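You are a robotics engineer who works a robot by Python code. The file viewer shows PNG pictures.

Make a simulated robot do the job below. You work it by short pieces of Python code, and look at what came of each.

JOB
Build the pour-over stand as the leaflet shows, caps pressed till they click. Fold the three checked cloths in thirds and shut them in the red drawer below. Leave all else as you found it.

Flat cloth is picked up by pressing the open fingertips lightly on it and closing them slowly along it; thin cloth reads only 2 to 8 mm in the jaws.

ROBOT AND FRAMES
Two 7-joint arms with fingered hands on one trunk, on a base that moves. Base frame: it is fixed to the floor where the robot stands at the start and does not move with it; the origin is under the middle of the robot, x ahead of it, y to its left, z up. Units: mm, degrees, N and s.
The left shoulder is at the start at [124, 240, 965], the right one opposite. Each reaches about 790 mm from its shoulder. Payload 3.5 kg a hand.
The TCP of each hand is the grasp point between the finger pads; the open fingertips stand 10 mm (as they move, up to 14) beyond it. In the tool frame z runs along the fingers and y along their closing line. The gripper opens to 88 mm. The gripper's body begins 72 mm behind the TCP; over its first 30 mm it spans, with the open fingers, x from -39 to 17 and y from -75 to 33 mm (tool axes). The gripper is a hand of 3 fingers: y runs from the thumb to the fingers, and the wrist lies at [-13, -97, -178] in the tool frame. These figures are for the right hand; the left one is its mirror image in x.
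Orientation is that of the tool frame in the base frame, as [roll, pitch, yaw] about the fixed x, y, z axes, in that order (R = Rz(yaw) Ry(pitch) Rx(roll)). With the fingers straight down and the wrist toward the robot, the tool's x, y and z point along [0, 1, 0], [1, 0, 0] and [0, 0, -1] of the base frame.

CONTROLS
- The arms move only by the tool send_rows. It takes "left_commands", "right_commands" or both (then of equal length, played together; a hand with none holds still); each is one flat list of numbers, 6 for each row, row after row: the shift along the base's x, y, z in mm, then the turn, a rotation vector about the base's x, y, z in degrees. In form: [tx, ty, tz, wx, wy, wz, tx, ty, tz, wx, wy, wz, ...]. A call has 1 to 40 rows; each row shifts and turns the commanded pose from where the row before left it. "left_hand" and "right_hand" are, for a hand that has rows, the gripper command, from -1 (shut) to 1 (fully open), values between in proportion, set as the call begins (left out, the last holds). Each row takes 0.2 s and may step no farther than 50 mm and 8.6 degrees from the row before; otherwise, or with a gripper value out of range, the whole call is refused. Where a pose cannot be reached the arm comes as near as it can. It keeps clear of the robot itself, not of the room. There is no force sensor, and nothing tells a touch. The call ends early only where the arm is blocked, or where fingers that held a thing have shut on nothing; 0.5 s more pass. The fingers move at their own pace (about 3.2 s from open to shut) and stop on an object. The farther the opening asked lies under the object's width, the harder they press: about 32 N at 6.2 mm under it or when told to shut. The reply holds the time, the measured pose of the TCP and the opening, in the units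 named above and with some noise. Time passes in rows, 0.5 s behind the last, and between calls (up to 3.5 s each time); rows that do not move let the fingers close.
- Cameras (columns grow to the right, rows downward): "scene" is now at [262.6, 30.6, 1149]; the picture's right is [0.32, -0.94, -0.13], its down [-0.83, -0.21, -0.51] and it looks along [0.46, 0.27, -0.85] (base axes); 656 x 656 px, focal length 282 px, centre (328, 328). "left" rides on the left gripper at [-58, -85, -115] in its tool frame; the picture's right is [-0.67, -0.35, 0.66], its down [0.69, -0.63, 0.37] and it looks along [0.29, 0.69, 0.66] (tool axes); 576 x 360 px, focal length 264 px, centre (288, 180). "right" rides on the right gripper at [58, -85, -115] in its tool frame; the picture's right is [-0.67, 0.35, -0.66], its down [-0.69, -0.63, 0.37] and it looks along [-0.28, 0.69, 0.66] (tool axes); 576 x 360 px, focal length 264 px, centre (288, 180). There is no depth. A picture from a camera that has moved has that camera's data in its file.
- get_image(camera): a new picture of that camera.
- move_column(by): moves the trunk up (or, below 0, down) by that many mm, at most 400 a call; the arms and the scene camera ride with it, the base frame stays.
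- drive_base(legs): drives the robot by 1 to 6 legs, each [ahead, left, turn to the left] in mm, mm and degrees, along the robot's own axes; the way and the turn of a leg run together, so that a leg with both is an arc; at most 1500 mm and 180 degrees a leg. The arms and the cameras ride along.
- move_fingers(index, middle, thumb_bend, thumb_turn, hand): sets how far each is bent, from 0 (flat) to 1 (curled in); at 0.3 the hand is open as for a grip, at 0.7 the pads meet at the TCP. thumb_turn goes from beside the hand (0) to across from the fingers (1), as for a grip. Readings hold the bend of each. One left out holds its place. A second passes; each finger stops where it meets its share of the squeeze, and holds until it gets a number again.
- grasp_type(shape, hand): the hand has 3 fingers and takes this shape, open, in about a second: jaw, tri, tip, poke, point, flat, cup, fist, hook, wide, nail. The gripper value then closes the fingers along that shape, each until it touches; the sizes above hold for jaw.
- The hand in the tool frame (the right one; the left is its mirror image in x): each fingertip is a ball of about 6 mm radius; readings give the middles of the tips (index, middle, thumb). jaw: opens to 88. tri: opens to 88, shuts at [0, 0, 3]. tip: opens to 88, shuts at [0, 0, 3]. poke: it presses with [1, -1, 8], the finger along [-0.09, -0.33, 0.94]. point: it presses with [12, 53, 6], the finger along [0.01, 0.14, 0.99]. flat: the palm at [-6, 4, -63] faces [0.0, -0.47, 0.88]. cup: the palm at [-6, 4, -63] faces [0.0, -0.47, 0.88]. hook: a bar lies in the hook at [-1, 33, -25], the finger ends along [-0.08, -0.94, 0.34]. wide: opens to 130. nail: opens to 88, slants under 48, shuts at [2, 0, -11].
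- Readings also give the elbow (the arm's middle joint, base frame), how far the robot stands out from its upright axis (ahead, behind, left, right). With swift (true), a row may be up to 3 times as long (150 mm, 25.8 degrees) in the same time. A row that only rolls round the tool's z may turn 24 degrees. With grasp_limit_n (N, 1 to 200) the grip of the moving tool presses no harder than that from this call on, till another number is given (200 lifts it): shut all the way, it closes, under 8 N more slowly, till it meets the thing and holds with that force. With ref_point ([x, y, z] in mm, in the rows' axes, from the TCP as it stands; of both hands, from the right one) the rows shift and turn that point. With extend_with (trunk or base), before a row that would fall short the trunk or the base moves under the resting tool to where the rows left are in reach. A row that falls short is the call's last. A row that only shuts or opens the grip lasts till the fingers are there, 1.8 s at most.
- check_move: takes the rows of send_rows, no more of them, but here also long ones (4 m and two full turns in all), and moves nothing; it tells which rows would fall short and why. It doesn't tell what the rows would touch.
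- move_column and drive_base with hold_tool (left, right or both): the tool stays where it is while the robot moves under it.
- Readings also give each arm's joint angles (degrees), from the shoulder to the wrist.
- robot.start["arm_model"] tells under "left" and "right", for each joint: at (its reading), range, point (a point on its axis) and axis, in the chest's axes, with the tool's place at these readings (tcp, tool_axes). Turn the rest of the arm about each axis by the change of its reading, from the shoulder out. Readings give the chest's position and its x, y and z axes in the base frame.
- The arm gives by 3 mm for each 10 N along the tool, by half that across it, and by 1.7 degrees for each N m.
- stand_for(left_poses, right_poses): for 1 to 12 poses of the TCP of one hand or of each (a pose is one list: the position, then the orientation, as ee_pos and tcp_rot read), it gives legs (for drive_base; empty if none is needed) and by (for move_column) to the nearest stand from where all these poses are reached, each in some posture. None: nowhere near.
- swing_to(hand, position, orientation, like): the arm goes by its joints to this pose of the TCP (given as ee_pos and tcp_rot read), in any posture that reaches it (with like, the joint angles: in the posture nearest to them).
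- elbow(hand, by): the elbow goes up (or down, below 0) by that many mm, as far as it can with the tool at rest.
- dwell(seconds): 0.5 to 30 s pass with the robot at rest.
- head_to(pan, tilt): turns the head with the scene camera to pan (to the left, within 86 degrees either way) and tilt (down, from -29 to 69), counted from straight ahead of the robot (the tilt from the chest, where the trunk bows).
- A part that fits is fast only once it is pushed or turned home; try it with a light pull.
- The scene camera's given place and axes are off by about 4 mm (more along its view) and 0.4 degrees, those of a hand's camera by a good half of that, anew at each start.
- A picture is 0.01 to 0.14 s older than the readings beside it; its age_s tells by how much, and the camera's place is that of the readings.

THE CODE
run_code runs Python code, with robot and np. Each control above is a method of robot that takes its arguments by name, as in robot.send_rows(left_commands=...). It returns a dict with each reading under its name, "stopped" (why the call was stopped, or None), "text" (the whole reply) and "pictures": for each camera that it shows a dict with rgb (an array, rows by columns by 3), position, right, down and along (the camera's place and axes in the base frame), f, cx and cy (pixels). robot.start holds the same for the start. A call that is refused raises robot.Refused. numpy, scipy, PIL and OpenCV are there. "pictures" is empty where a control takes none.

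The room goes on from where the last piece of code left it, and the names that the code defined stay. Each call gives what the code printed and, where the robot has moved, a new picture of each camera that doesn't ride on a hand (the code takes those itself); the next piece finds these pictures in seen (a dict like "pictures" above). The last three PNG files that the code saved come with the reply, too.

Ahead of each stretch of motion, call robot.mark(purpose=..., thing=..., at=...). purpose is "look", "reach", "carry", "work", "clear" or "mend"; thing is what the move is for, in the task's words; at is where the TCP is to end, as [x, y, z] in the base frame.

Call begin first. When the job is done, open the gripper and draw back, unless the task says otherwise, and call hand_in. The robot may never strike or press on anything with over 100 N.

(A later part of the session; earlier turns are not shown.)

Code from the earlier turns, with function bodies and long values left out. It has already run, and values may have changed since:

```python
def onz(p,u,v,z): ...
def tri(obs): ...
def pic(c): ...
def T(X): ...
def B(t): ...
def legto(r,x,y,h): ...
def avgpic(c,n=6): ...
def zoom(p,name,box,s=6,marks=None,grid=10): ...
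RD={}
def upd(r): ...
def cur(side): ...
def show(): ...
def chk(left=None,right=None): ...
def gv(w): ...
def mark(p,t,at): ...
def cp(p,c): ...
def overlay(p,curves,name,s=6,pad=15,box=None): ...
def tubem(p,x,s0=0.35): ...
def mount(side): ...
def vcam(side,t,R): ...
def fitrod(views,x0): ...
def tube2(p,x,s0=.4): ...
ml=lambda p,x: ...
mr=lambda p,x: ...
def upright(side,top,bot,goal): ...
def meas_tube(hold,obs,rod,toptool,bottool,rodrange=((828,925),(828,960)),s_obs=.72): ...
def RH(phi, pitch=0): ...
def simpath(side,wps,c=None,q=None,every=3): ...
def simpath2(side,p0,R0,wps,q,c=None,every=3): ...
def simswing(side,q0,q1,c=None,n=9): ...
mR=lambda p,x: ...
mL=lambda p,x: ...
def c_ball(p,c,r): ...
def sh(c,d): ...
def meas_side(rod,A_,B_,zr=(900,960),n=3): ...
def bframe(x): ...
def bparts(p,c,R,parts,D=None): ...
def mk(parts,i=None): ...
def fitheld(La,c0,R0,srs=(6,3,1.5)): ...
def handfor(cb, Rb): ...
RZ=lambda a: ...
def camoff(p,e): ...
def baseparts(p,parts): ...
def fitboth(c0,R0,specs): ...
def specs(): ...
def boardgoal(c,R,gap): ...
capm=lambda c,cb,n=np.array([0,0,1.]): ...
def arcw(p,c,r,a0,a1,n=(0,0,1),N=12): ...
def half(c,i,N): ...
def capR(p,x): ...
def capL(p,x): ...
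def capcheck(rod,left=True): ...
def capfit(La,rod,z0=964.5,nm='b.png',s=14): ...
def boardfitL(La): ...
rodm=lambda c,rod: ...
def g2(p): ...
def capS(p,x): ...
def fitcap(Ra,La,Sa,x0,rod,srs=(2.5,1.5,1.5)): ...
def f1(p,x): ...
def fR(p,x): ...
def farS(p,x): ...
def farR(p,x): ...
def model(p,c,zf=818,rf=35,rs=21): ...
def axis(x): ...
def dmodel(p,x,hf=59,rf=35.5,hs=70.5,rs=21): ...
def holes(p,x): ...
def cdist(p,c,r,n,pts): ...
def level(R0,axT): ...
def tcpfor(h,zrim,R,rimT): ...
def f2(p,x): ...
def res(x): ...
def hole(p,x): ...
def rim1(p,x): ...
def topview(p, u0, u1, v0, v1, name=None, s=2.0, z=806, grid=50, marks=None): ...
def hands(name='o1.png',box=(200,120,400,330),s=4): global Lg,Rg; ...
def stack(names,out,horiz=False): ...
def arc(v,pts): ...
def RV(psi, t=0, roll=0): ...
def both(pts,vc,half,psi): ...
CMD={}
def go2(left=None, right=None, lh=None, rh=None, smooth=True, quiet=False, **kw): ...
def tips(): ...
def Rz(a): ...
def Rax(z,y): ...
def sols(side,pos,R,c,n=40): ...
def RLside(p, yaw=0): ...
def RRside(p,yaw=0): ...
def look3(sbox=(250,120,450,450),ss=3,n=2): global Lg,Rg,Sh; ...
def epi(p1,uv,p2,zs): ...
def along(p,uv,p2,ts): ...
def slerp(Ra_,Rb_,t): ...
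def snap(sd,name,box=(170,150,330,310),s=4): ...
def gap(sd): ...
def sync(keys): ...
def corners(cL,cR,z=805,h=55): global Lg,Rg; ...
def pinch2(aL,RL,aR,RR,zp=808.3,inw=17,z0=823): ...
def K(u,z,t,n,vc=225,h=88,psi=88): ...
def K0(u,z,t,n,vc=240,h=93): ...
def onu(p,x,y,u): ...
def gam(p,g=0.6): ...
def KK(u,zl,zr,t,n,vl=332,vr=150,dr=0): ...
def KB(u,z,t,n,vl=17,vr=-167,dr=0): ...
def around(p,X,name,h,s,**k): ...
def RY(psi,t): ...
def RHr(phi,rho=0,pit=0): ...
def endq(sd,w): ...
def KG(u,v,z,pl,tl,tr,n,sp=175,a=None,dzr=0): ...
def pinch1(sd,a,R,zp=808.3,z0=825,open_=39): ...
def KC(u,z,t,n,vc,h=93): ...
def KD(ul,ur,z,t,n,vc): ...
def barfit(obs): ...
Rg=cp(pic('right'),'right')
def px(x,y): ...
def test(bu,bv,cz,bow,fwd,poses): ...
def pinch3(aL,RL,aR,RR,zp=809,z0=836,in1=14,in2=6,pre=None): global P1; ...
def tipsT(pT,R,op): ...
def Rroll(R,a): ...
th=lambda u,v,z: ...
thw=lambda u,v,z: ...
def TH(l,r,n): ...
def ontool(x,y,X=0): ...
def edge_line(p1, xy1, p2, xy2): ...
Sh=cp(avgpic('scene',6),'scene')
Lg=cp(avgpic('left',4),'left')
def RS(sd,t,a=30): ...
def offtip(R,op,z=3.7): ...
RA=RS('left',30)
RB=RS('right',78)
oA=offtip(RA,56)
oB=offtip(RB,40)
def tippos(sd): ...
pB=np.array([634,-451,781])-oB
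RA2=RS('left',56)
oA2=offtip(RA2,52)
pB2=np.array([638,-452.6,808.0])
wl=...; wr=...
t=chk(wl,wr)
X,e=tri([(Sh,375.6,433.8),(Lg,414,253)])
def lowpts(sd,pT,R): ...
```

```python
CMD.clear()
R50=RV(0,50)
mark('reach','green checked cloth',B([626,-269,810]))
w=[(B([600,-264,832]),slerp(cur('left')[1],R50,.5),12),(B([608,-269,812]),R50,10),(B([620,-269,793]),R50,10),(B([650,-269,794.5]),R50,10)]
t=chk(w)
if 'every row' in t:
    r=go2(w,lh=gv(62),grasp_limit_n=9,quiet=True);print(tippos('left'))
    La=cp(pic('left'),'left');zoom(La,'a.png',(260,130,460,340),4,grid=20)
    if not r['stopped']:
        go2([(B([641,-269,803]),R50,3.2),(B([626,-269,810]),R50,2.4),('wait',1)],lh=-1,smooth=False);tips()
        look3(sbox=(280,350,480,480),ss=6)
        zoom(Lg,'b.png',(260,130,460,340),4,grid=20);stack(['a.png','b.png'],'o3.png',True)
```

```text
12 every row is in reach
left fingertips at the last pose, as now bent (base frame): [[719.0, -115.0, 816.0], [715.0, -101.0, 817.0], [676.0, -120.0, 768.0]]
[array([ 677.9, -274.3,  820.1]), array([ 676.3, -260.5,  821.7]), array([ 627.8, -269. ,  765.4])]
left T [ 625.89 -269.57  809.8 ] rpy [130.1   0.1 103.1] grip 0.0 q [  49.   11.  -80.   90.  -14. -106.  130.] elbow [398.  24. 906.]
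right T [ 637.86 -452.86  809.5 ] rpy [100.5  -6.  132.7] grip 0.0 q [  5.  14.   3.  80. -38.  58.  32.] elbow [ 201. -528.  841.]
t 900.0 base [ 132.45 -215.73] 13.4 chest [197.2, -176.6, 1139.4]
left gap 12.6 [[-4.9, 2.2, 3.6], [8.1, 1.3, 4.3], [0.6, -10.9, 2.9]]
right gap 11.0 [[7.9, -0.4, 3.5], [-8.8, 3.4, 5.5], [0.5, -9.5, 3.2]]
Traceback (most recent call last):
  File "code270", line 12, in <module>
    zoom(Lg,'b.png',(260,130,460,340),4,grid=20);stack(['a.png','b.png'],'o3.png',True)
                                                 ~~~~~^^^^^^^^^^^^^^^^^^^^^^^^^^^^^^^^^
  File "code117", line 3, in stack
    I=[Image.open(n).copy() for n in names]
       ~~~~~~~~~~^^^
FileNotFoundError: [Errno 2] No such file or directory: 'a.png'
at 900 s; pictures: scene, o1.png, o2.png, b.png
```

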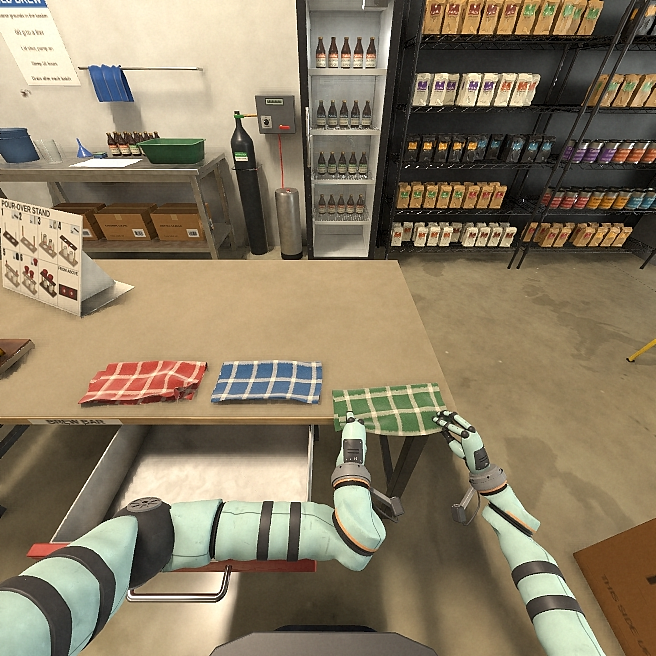

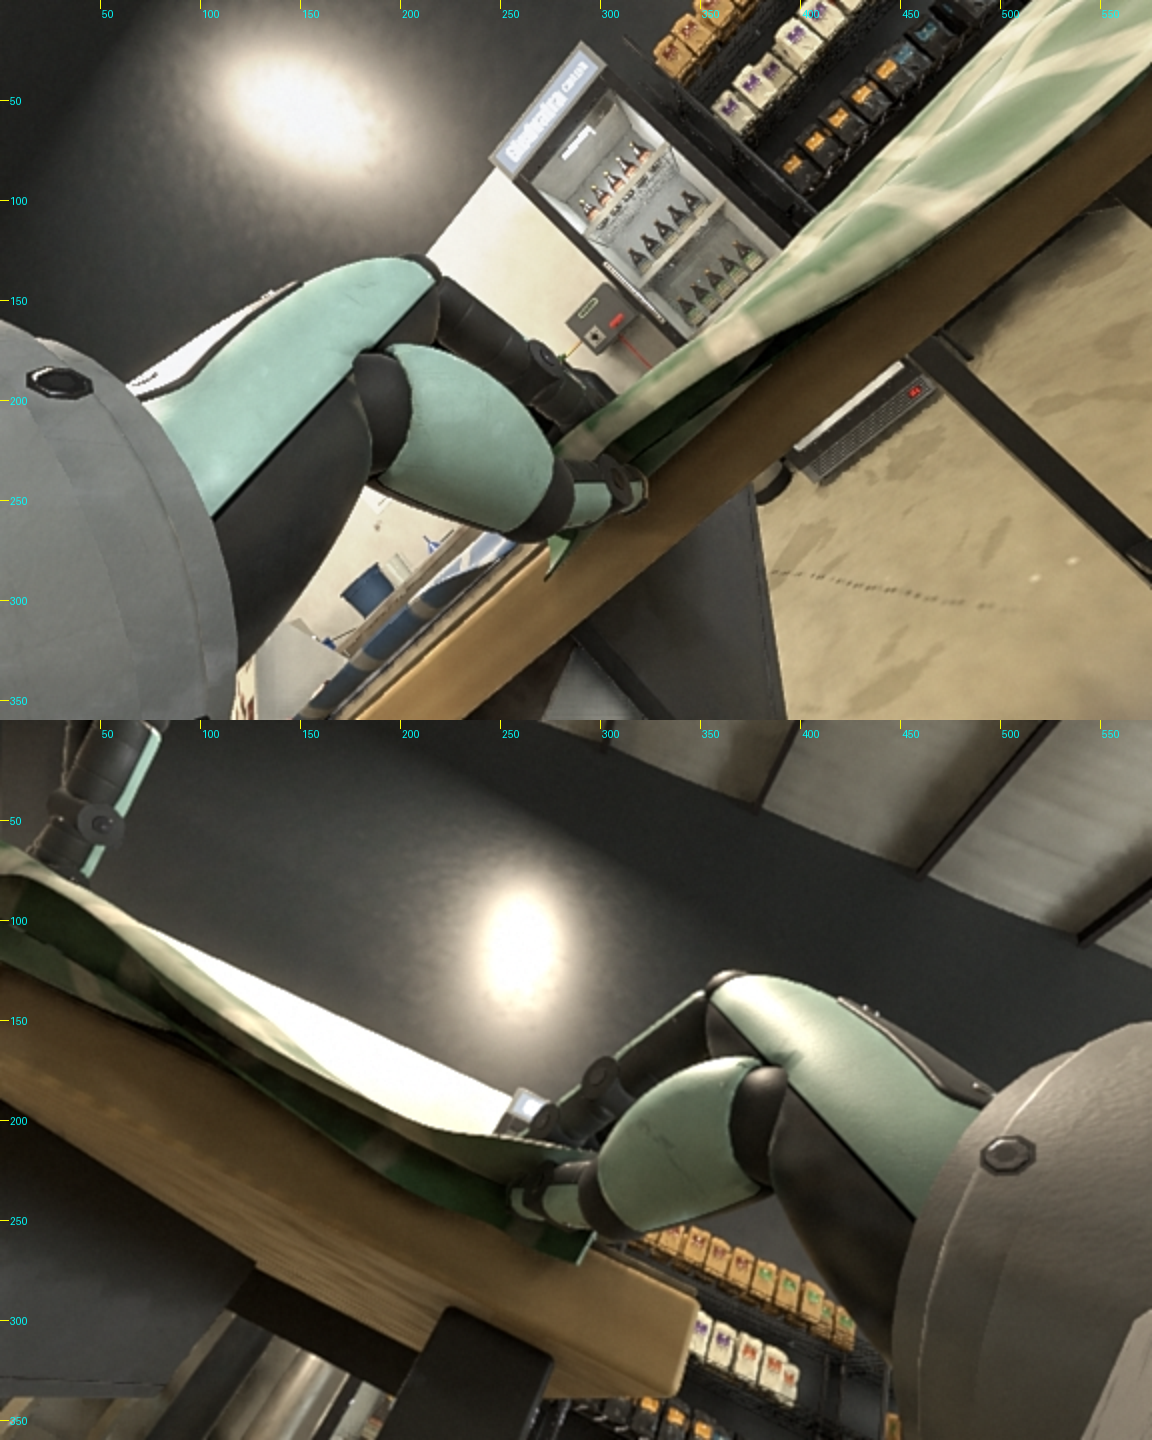

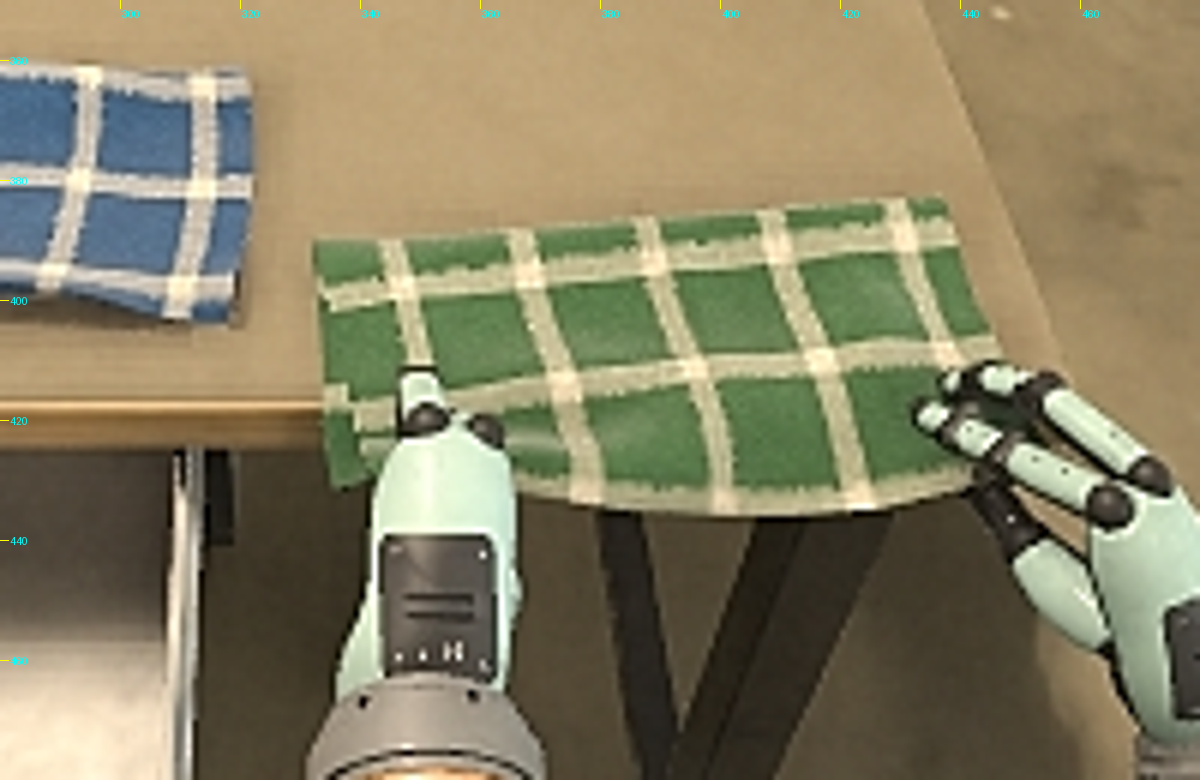

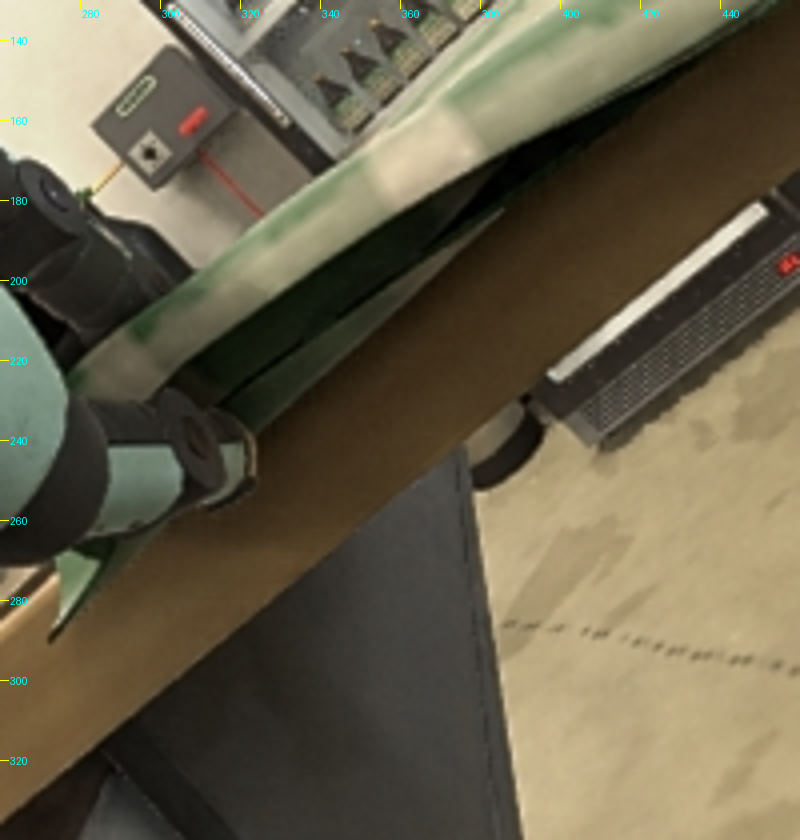

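```python
R60=RV(0,60);o60=offtip(R60,56);print(o60)
mark('mend','green checked cloth',B([634,-450,811]))
w=[('wait',2),(B([622,-453,810]),RB,4),(B([606,-452,802]),slerp(RB,R60,.6),8),(B(np.array([606,-450,762])-o60),R60,8),(B(np.array([635,-450,762])-o60),R60,8),(B(np.array([637,-450,778])-o60),R60,6)]
t=chk(None,w)
if 'every row' in t:
    go2(right=w,rh=gv(56),grasp_limit_n=9);print(tippos('right'))
    look3(sbox=(280,350,480,480),ss=6)
    zoom(Rg,'o3.png',(130,160,330,330),5,grid=20)
```

```text
[-13.8   -0.   -31.29]
19 every row is in reach
right fingertips at the last pose, as now bent (base frame): [[737.0, -282.0, 807.0], [744.0, -298.0, 808.0], [734.0, -291.0, 799.0]]
left T [ 626.01 -269.5   809.7 ] rpy [130.1   0.1 103.1] grip 0.0 q [  50.   12.  -81.   89.  -12. -108.  132.] elbow [401.  24. 910.]
right T [ 650.97 -449.44  808.5 ] rpy [120.1  -0.1 103.1] grip 55.2 q [ -2.  -1.   1. 103. -26.   6.  22.] elbow [ 160. -451.  834.]
t 905.6 base [ 132.45 -215.73] 13.4 chest [197.1, -176.4, 1139.9]
[array([ 670.9, -444.1,  836.4]), array([ 671.2, -458.7,  836.3]), array([ 635.3, -449.6,  777.7])]
at 906 s; pictures: scene, o1.png, o2.png, o3.png
```

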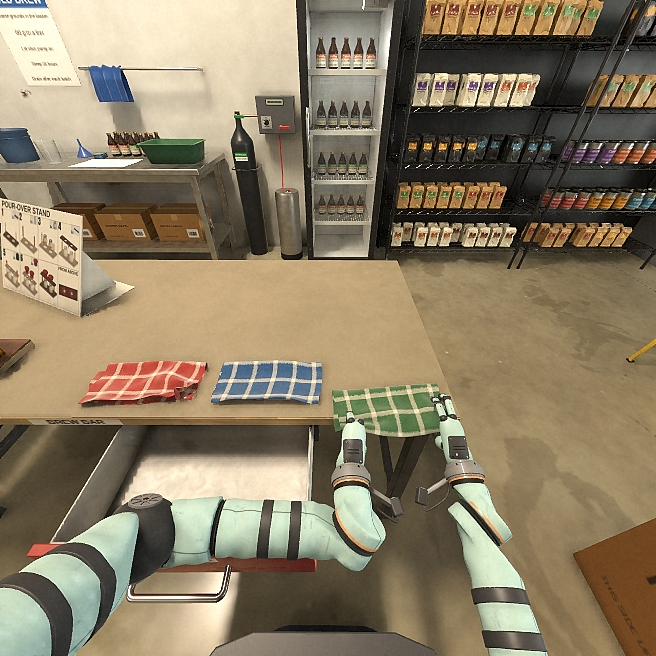

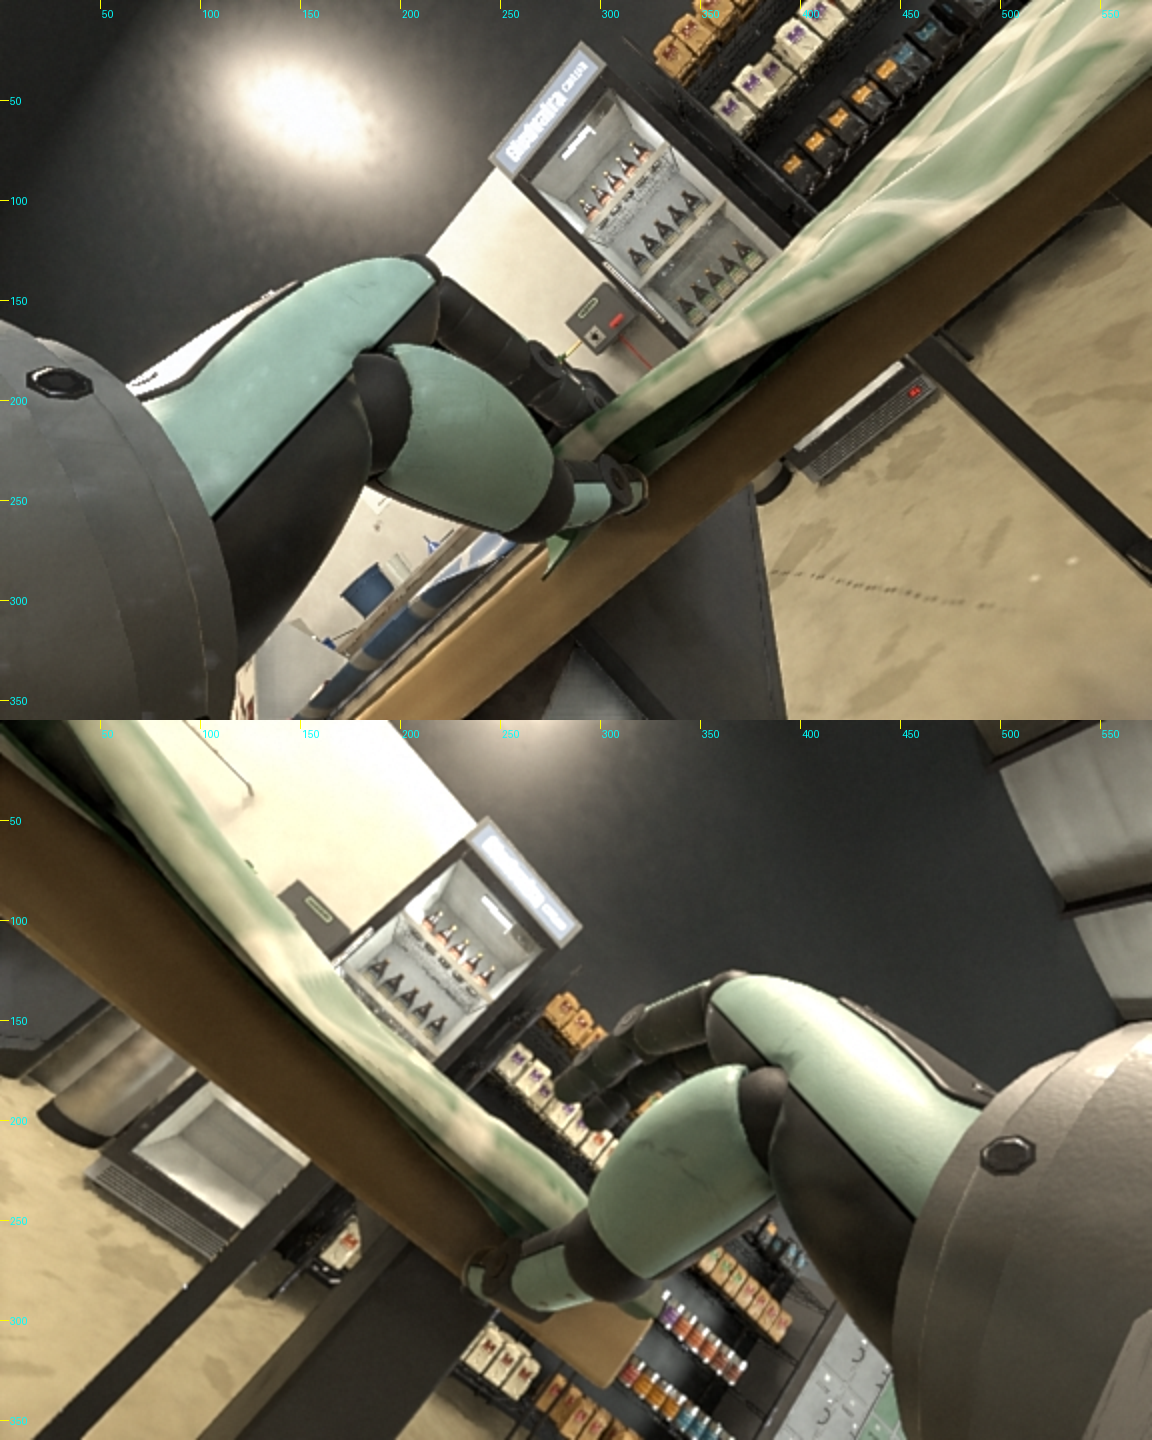

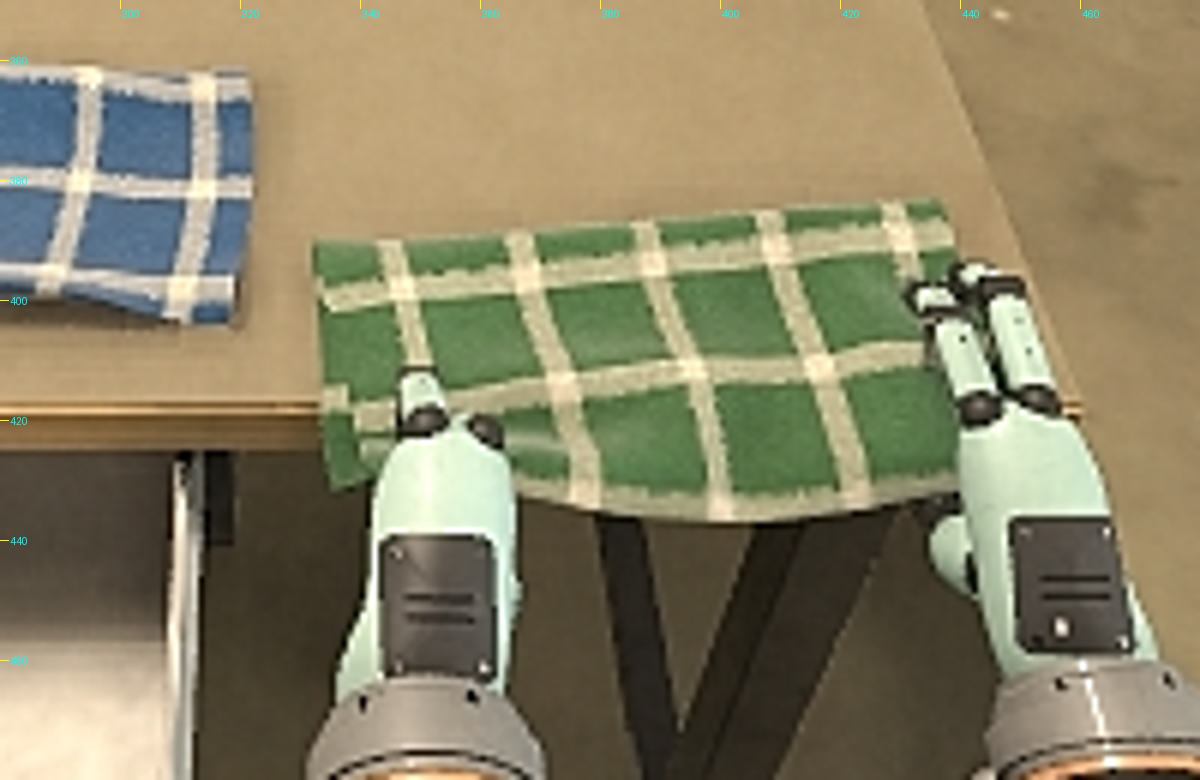

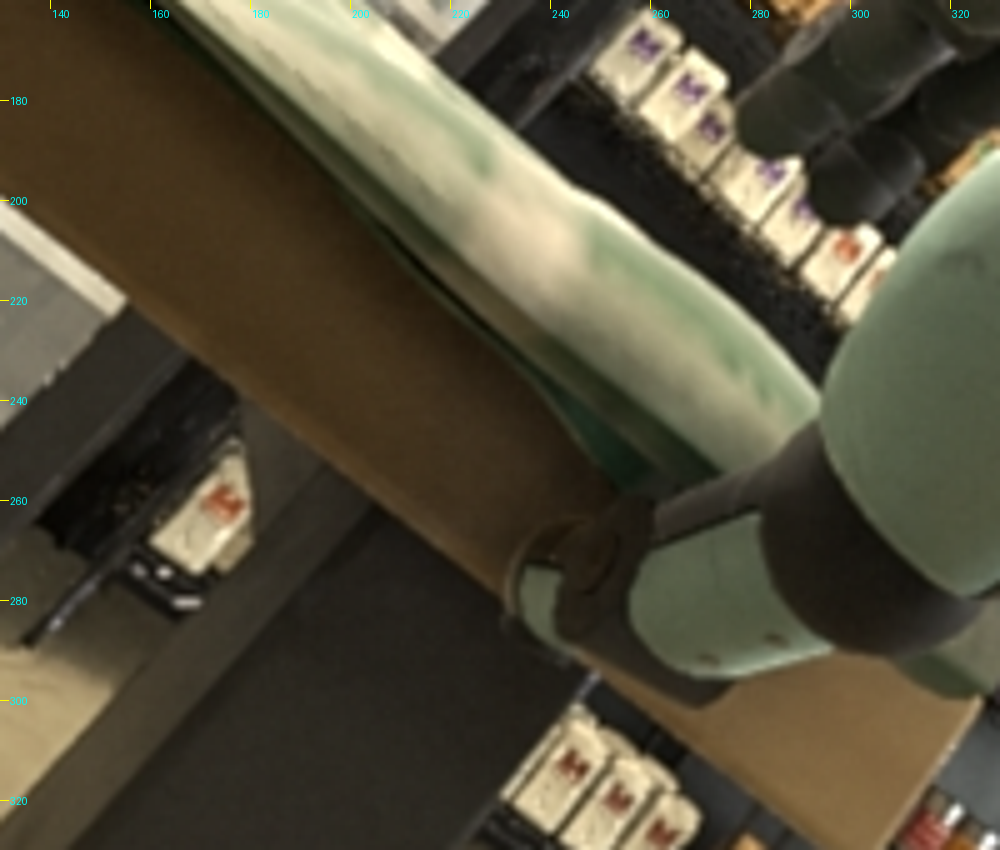

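```python
go2(right=[(B(np.array([638.5,-450,780])-o60),R60,2),(B(np.array([638.5,-450,799])-o60),R60,4)]);print(tippos('right'))
Rg=cp(avgpic('right',4),'right')
zoom(gam(Rg,0.6) if True else Rg,'o3.png',(130,160,330,330),5,grid=20)
```

```text
left T [ 626.01 -269.5   809.7 ] rpy [130.1   0.  103.2] grip 0.0 q [  50.   12.  -81.   89.  -12. -108.  132.] elbow [401.  24. 910.]
right T [ 652.8  -449.97  829.6 ] rpy [120.1  -0.1 103.1] grip 55.2 q [ -2.   1.   0. 107. -24.   1.  24.] elbow [ 161. -460.  834.]
t 907.8 base [ 132.45 -215.73] 13.4 chest [197.2, -176.4, 1139.9]
[array([ 672.8, -444.6,  857.5]), array([ 673. , -459.2,  857.4]), array([ 637.1, -450.1,  798.8])]
at 908 s; pictures: scene, o3.png
```

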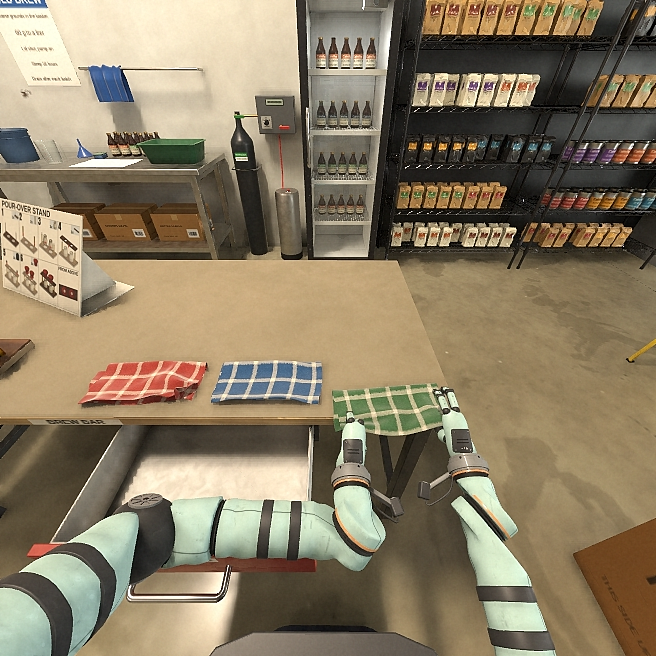

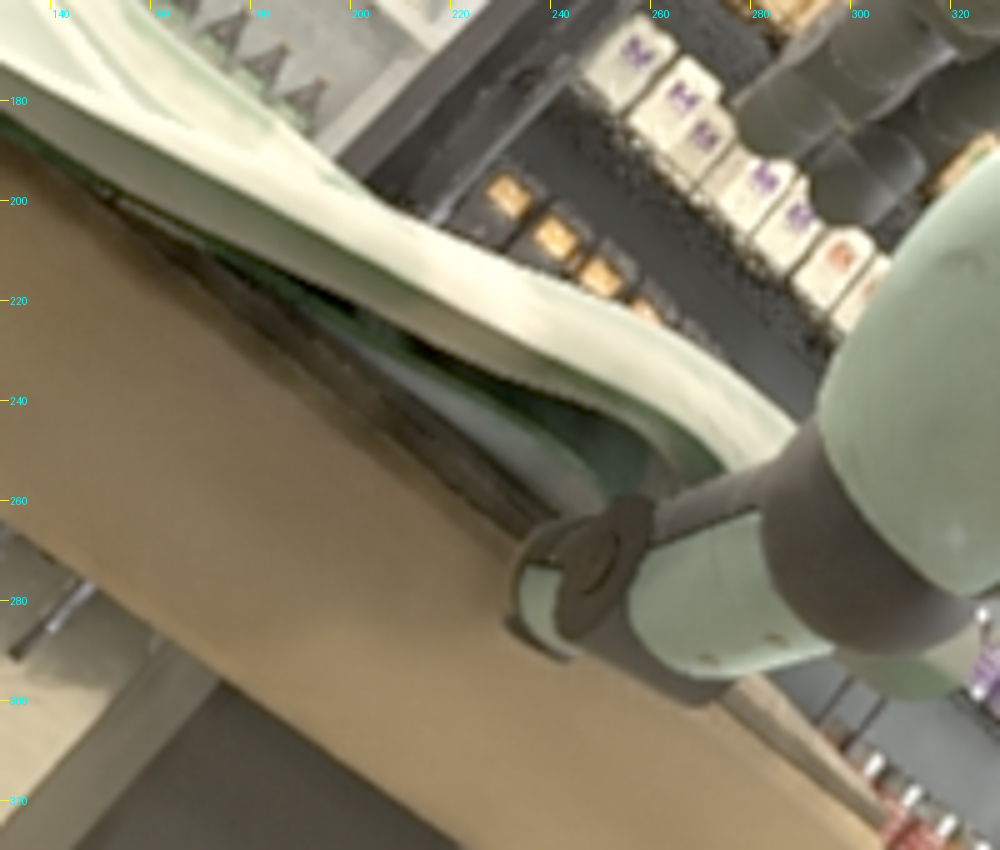

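```python
go2(right=[(B([640,-450,813]),R60,2.1),('wait',2)],rh=-1,grasp_limit_n=9,smooth=False,quiet=True);tips()
mark('carry','green checked cloth',B([635,-360,855]))
wl,wr=sync([([634,-270,852],R50,[640,-449,852],RV(0,52),6)])
go2(wl,wr);tips()
look3(sbox=(280,350,480,480),ss=6)
zoom(gam(Lg,.7),'a.png',(260,100,460,340),4,grid=20);zoom(gam(Rg,.7),'b.png',(130,100,330,340),4,grid=20);stack(['a.png','b.png'],'o3.png',True)
```

```text
left gap 12.8 [[-4.3, 3.4, 1.9], [7.6, 0.5, 2.9], [0.6, -10.9, 2.9]]
right gap 13.6 [[4.3, 0.5, 3.6], [-9.9, 1.7, 4.8], [-1.1, -12.5, 3.6]]
left T [ 634.4  -270.94  851.6 ] rpy [130.1   0.  103.2] grip 0.0 q [  51.   13.  -77.   96.   -9. -109.  126.] elbow [411.  28. 919.]
right T [ 639.88 -450.35  851.  ] rpy [128.1  -0.2 102.9] grip 0.0 q [ -3.   7.  -4. 118. -11. -21.  28.] elbow [ 156. -492.  837.]
t 913.6 base [ 132.45 -215.73] 13.4 chest [197.3, -176.4, 1139.8]
left gap 12.8 [[-4.3, 3.4, 1.9], [7.6, 0.5, 2.9], [0.6, -10.9, 2.9]]
right gap 13.1 [[4.3, 0.5, 3.6], [-9.8, 0.7, 5.7], [-1.1, -12.5, 3.6]]
at 914 s; pictures: scene, o1.png, o2.png, o3.png
```

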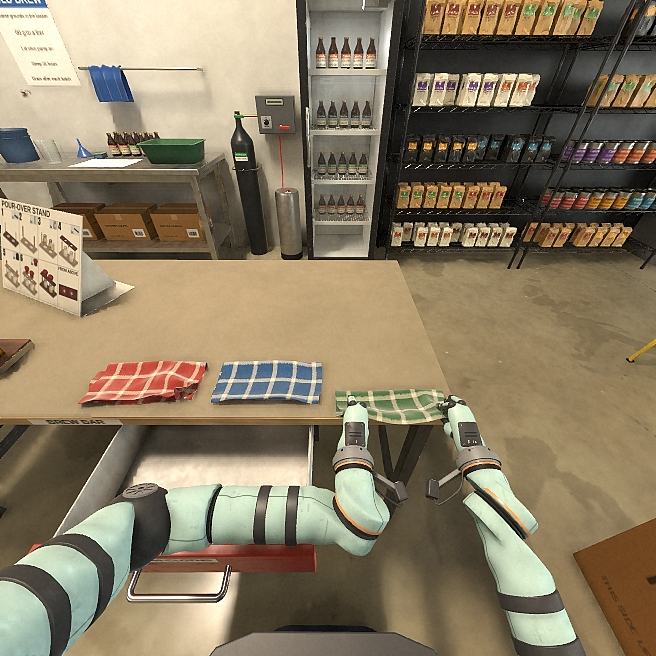

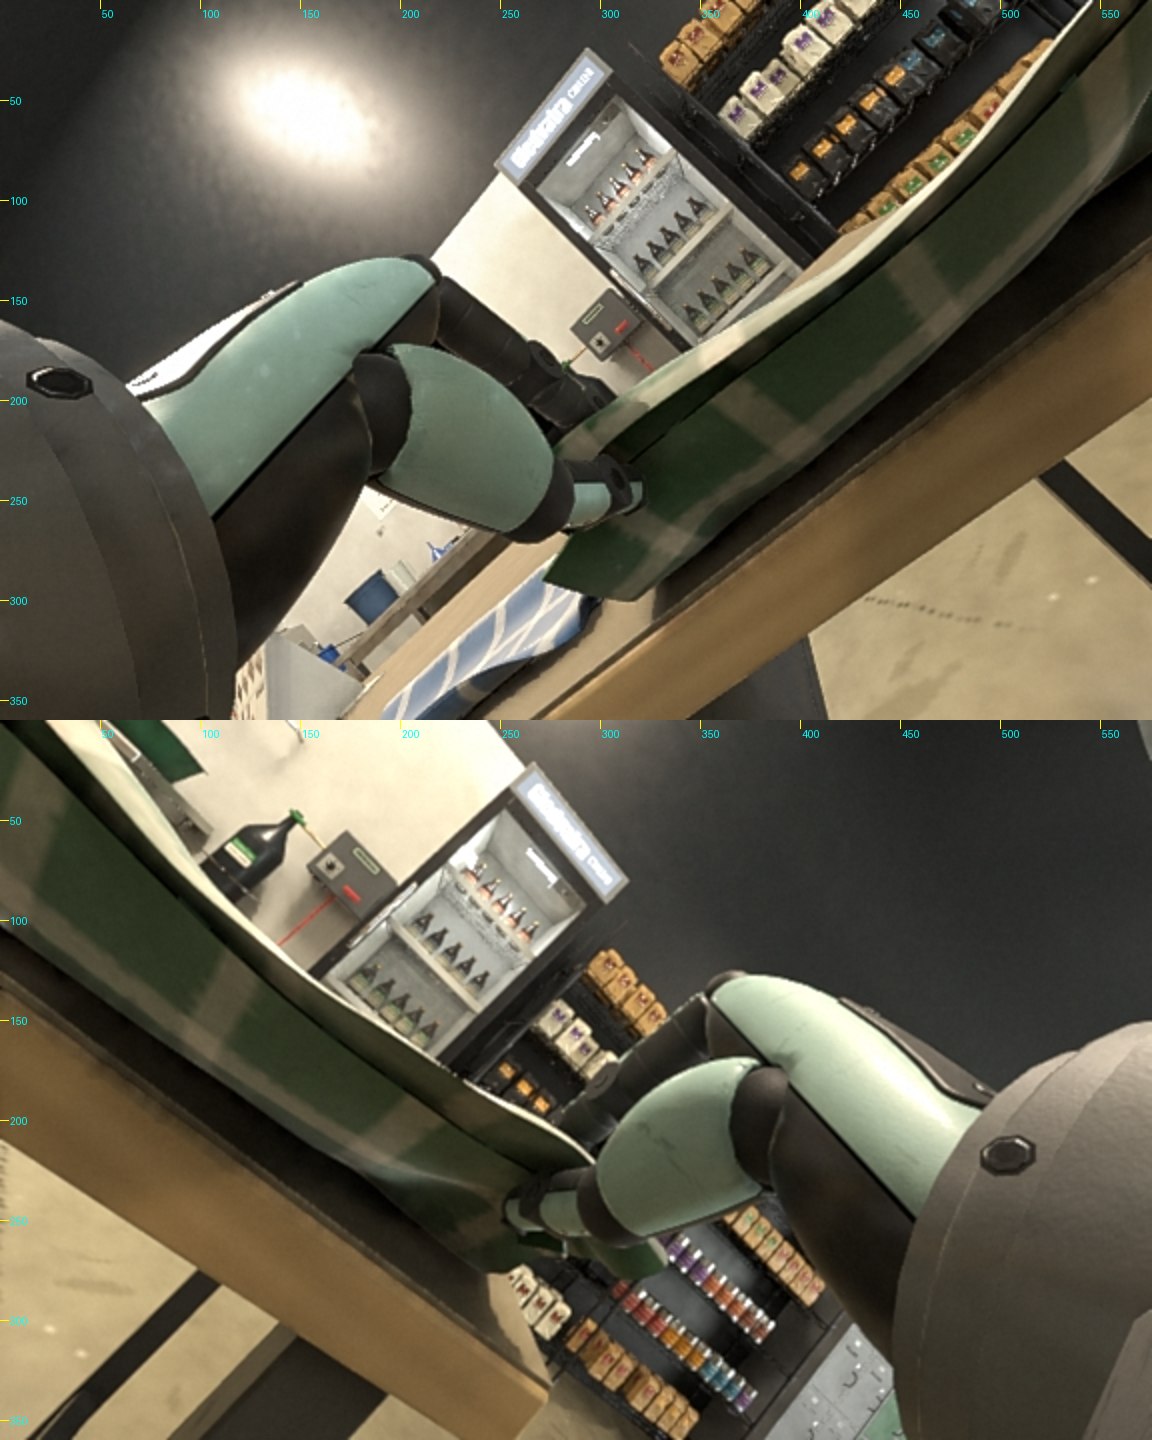

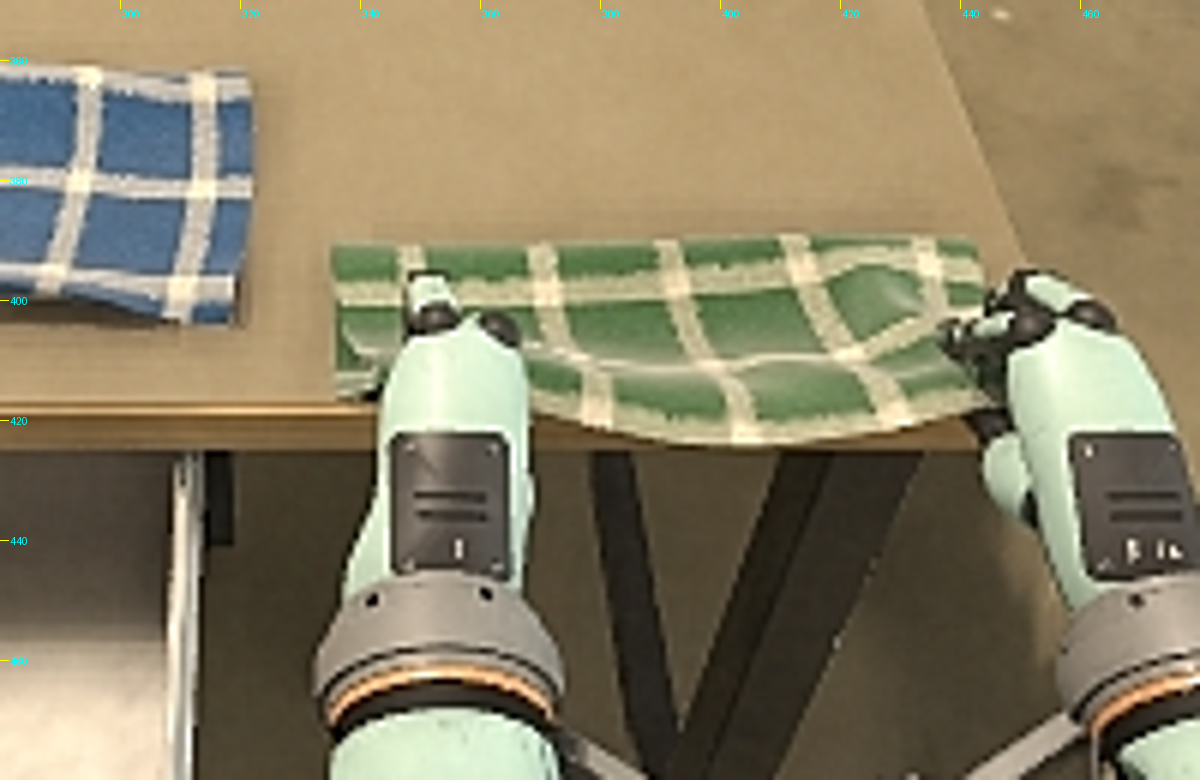

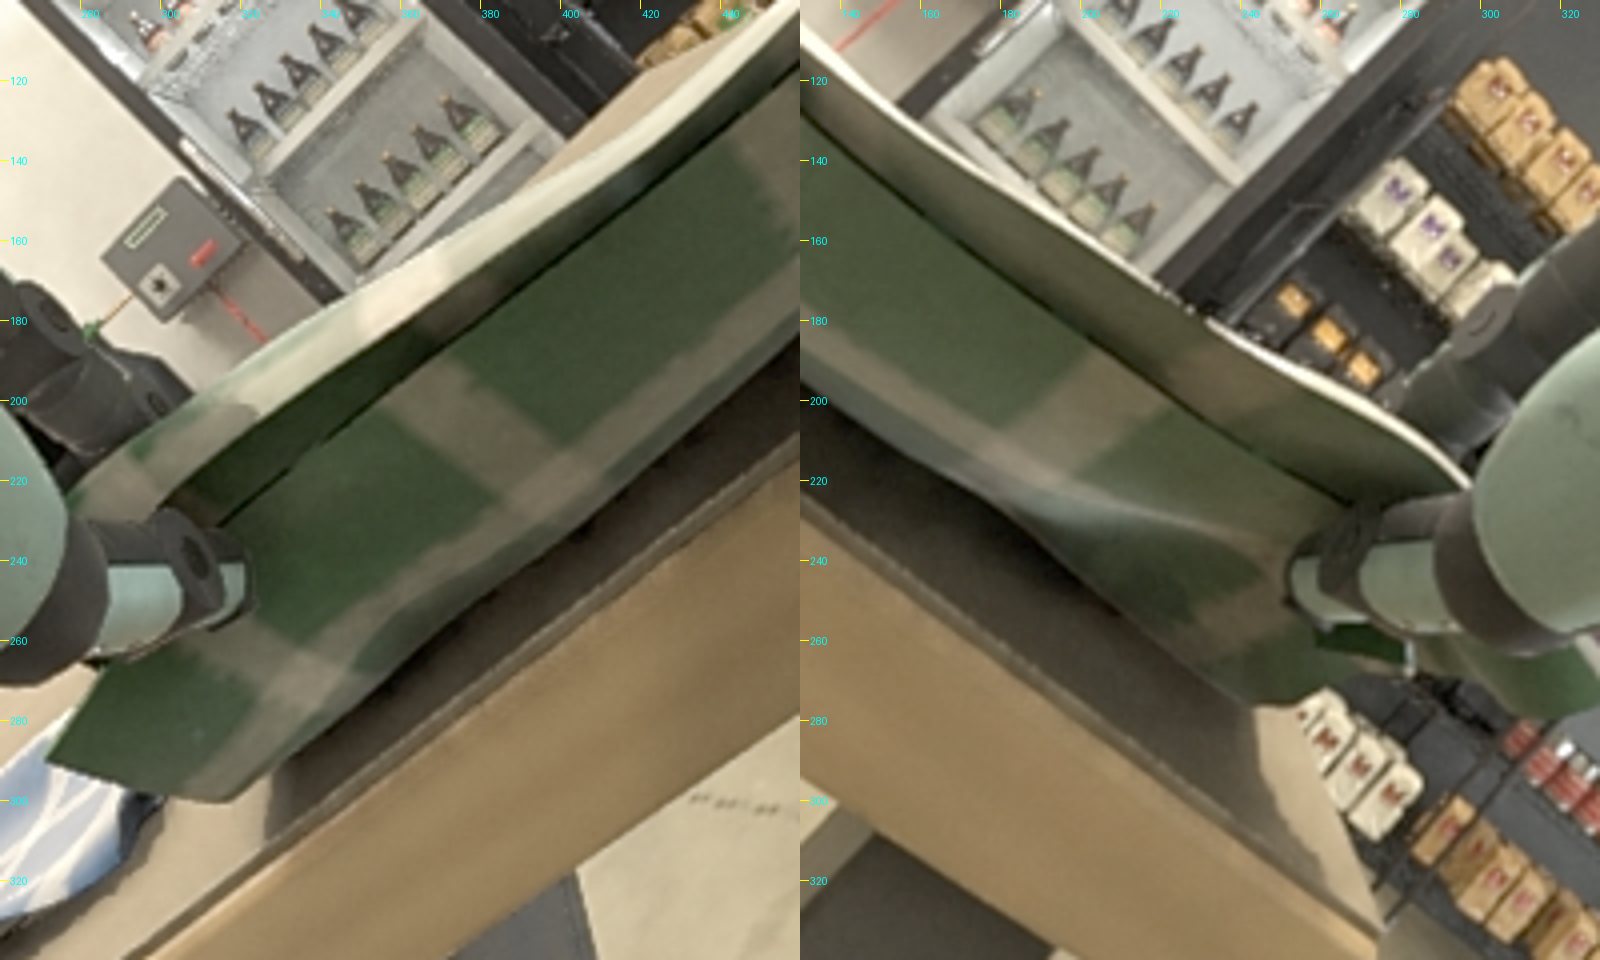

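```python
mark('carry','green checked cloth',B([590,-164,930]))
R25=RV(0,25)
wl,wr=sync([([640,-268,895],RV(0,40),[642,-450,895],RV(0,42),3),([625,-267,930],RV(0,30),[625,-451,930],RV(0,30),3),([605,-267,930],R25,[605,-451,930],R25,2)])
t=chk(wl,wr)
if 'every row' in t:
    go2(wl,wr);tips()
    S0=cp(avgpic('scene',4),'scene')
    g=B([112,-20,0]); upd(robot.drive_base(legs=[legto(RD,g[0],g[1],13.1)]));CMD.clear();show();tips()
    look3(sbox=(100,330,560,630),ss=3)
```

```text
8 every row is in reach
left fingertips at the last pose, as now bent (base frame): [[654.0, -126.0, 929.0], [650.0, -115.0, 928.0], [641.0, -125.0, 923.0]]
right fingertips at the last pose, as now bent (base frame): [[692.0, -296.0, 927.0], [697.0, -310.0, 926.0], [683.0, -305.0, 921.0]]
left T [ 605.76 -268.28  930.2 ] rpy [154.7  -0.1 103. ] grip 0.0 q [  50.    6.  -53.  112.   24. -128.  105.] elbow [405.  -5. 915.]
right T [ 604.86 -452.16  928.6 ] rpy [155.2   0.2 103. ] grip 0.0 q [ 13.  14.  -0. 139.  34. -98.  43.] elbow [ 249. -525.  845.]
t 916.0 base [ 132.45 -215.73] 13.4 chest [197.6, -176.4, 1139.7]
left gap 12.8 [[-4.3, 3.4, 1.9], [7.6, 0.5, 2.9], [0.6, -10.9, 2.9]]
right gap 14.2 [[4.3, 0.5, 3.6], [-10.8, 1.2, 4.2], [-1.2, -13.4, 4.4]]
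left T [585.44 -74.12 929.9 ] rpy [154.7  -0.1 102.7] grip 0.0 q [  50.    6.  -53.  113.   24. -128.  105.] elbow [387. 190. 915.]
right T [ 584.   -258.08  928.9 ] rpy [155.1   0.2 102.7] grip 0.0 q [ 13.  14.  -0. 139.  33. -98.  43.] elbow [ 228. -330.  846.]
t 918.8 base [112.25 -22.83] 12.8 chest [133.5, 10.5, 1139.8]
left gap 12.8 [[-4.3, 3.4, 1.9], [7.6, 0.5, 2.9], [0.6, -10.9, 2.9]]
right gap 14.2 [[4.3, 0.5, 3.6], [-10.8, 1.2, 4.2], [-1.2, -13.4, 4.4]]
at 919 s; pictures: scene, o1.png, o2.png
```

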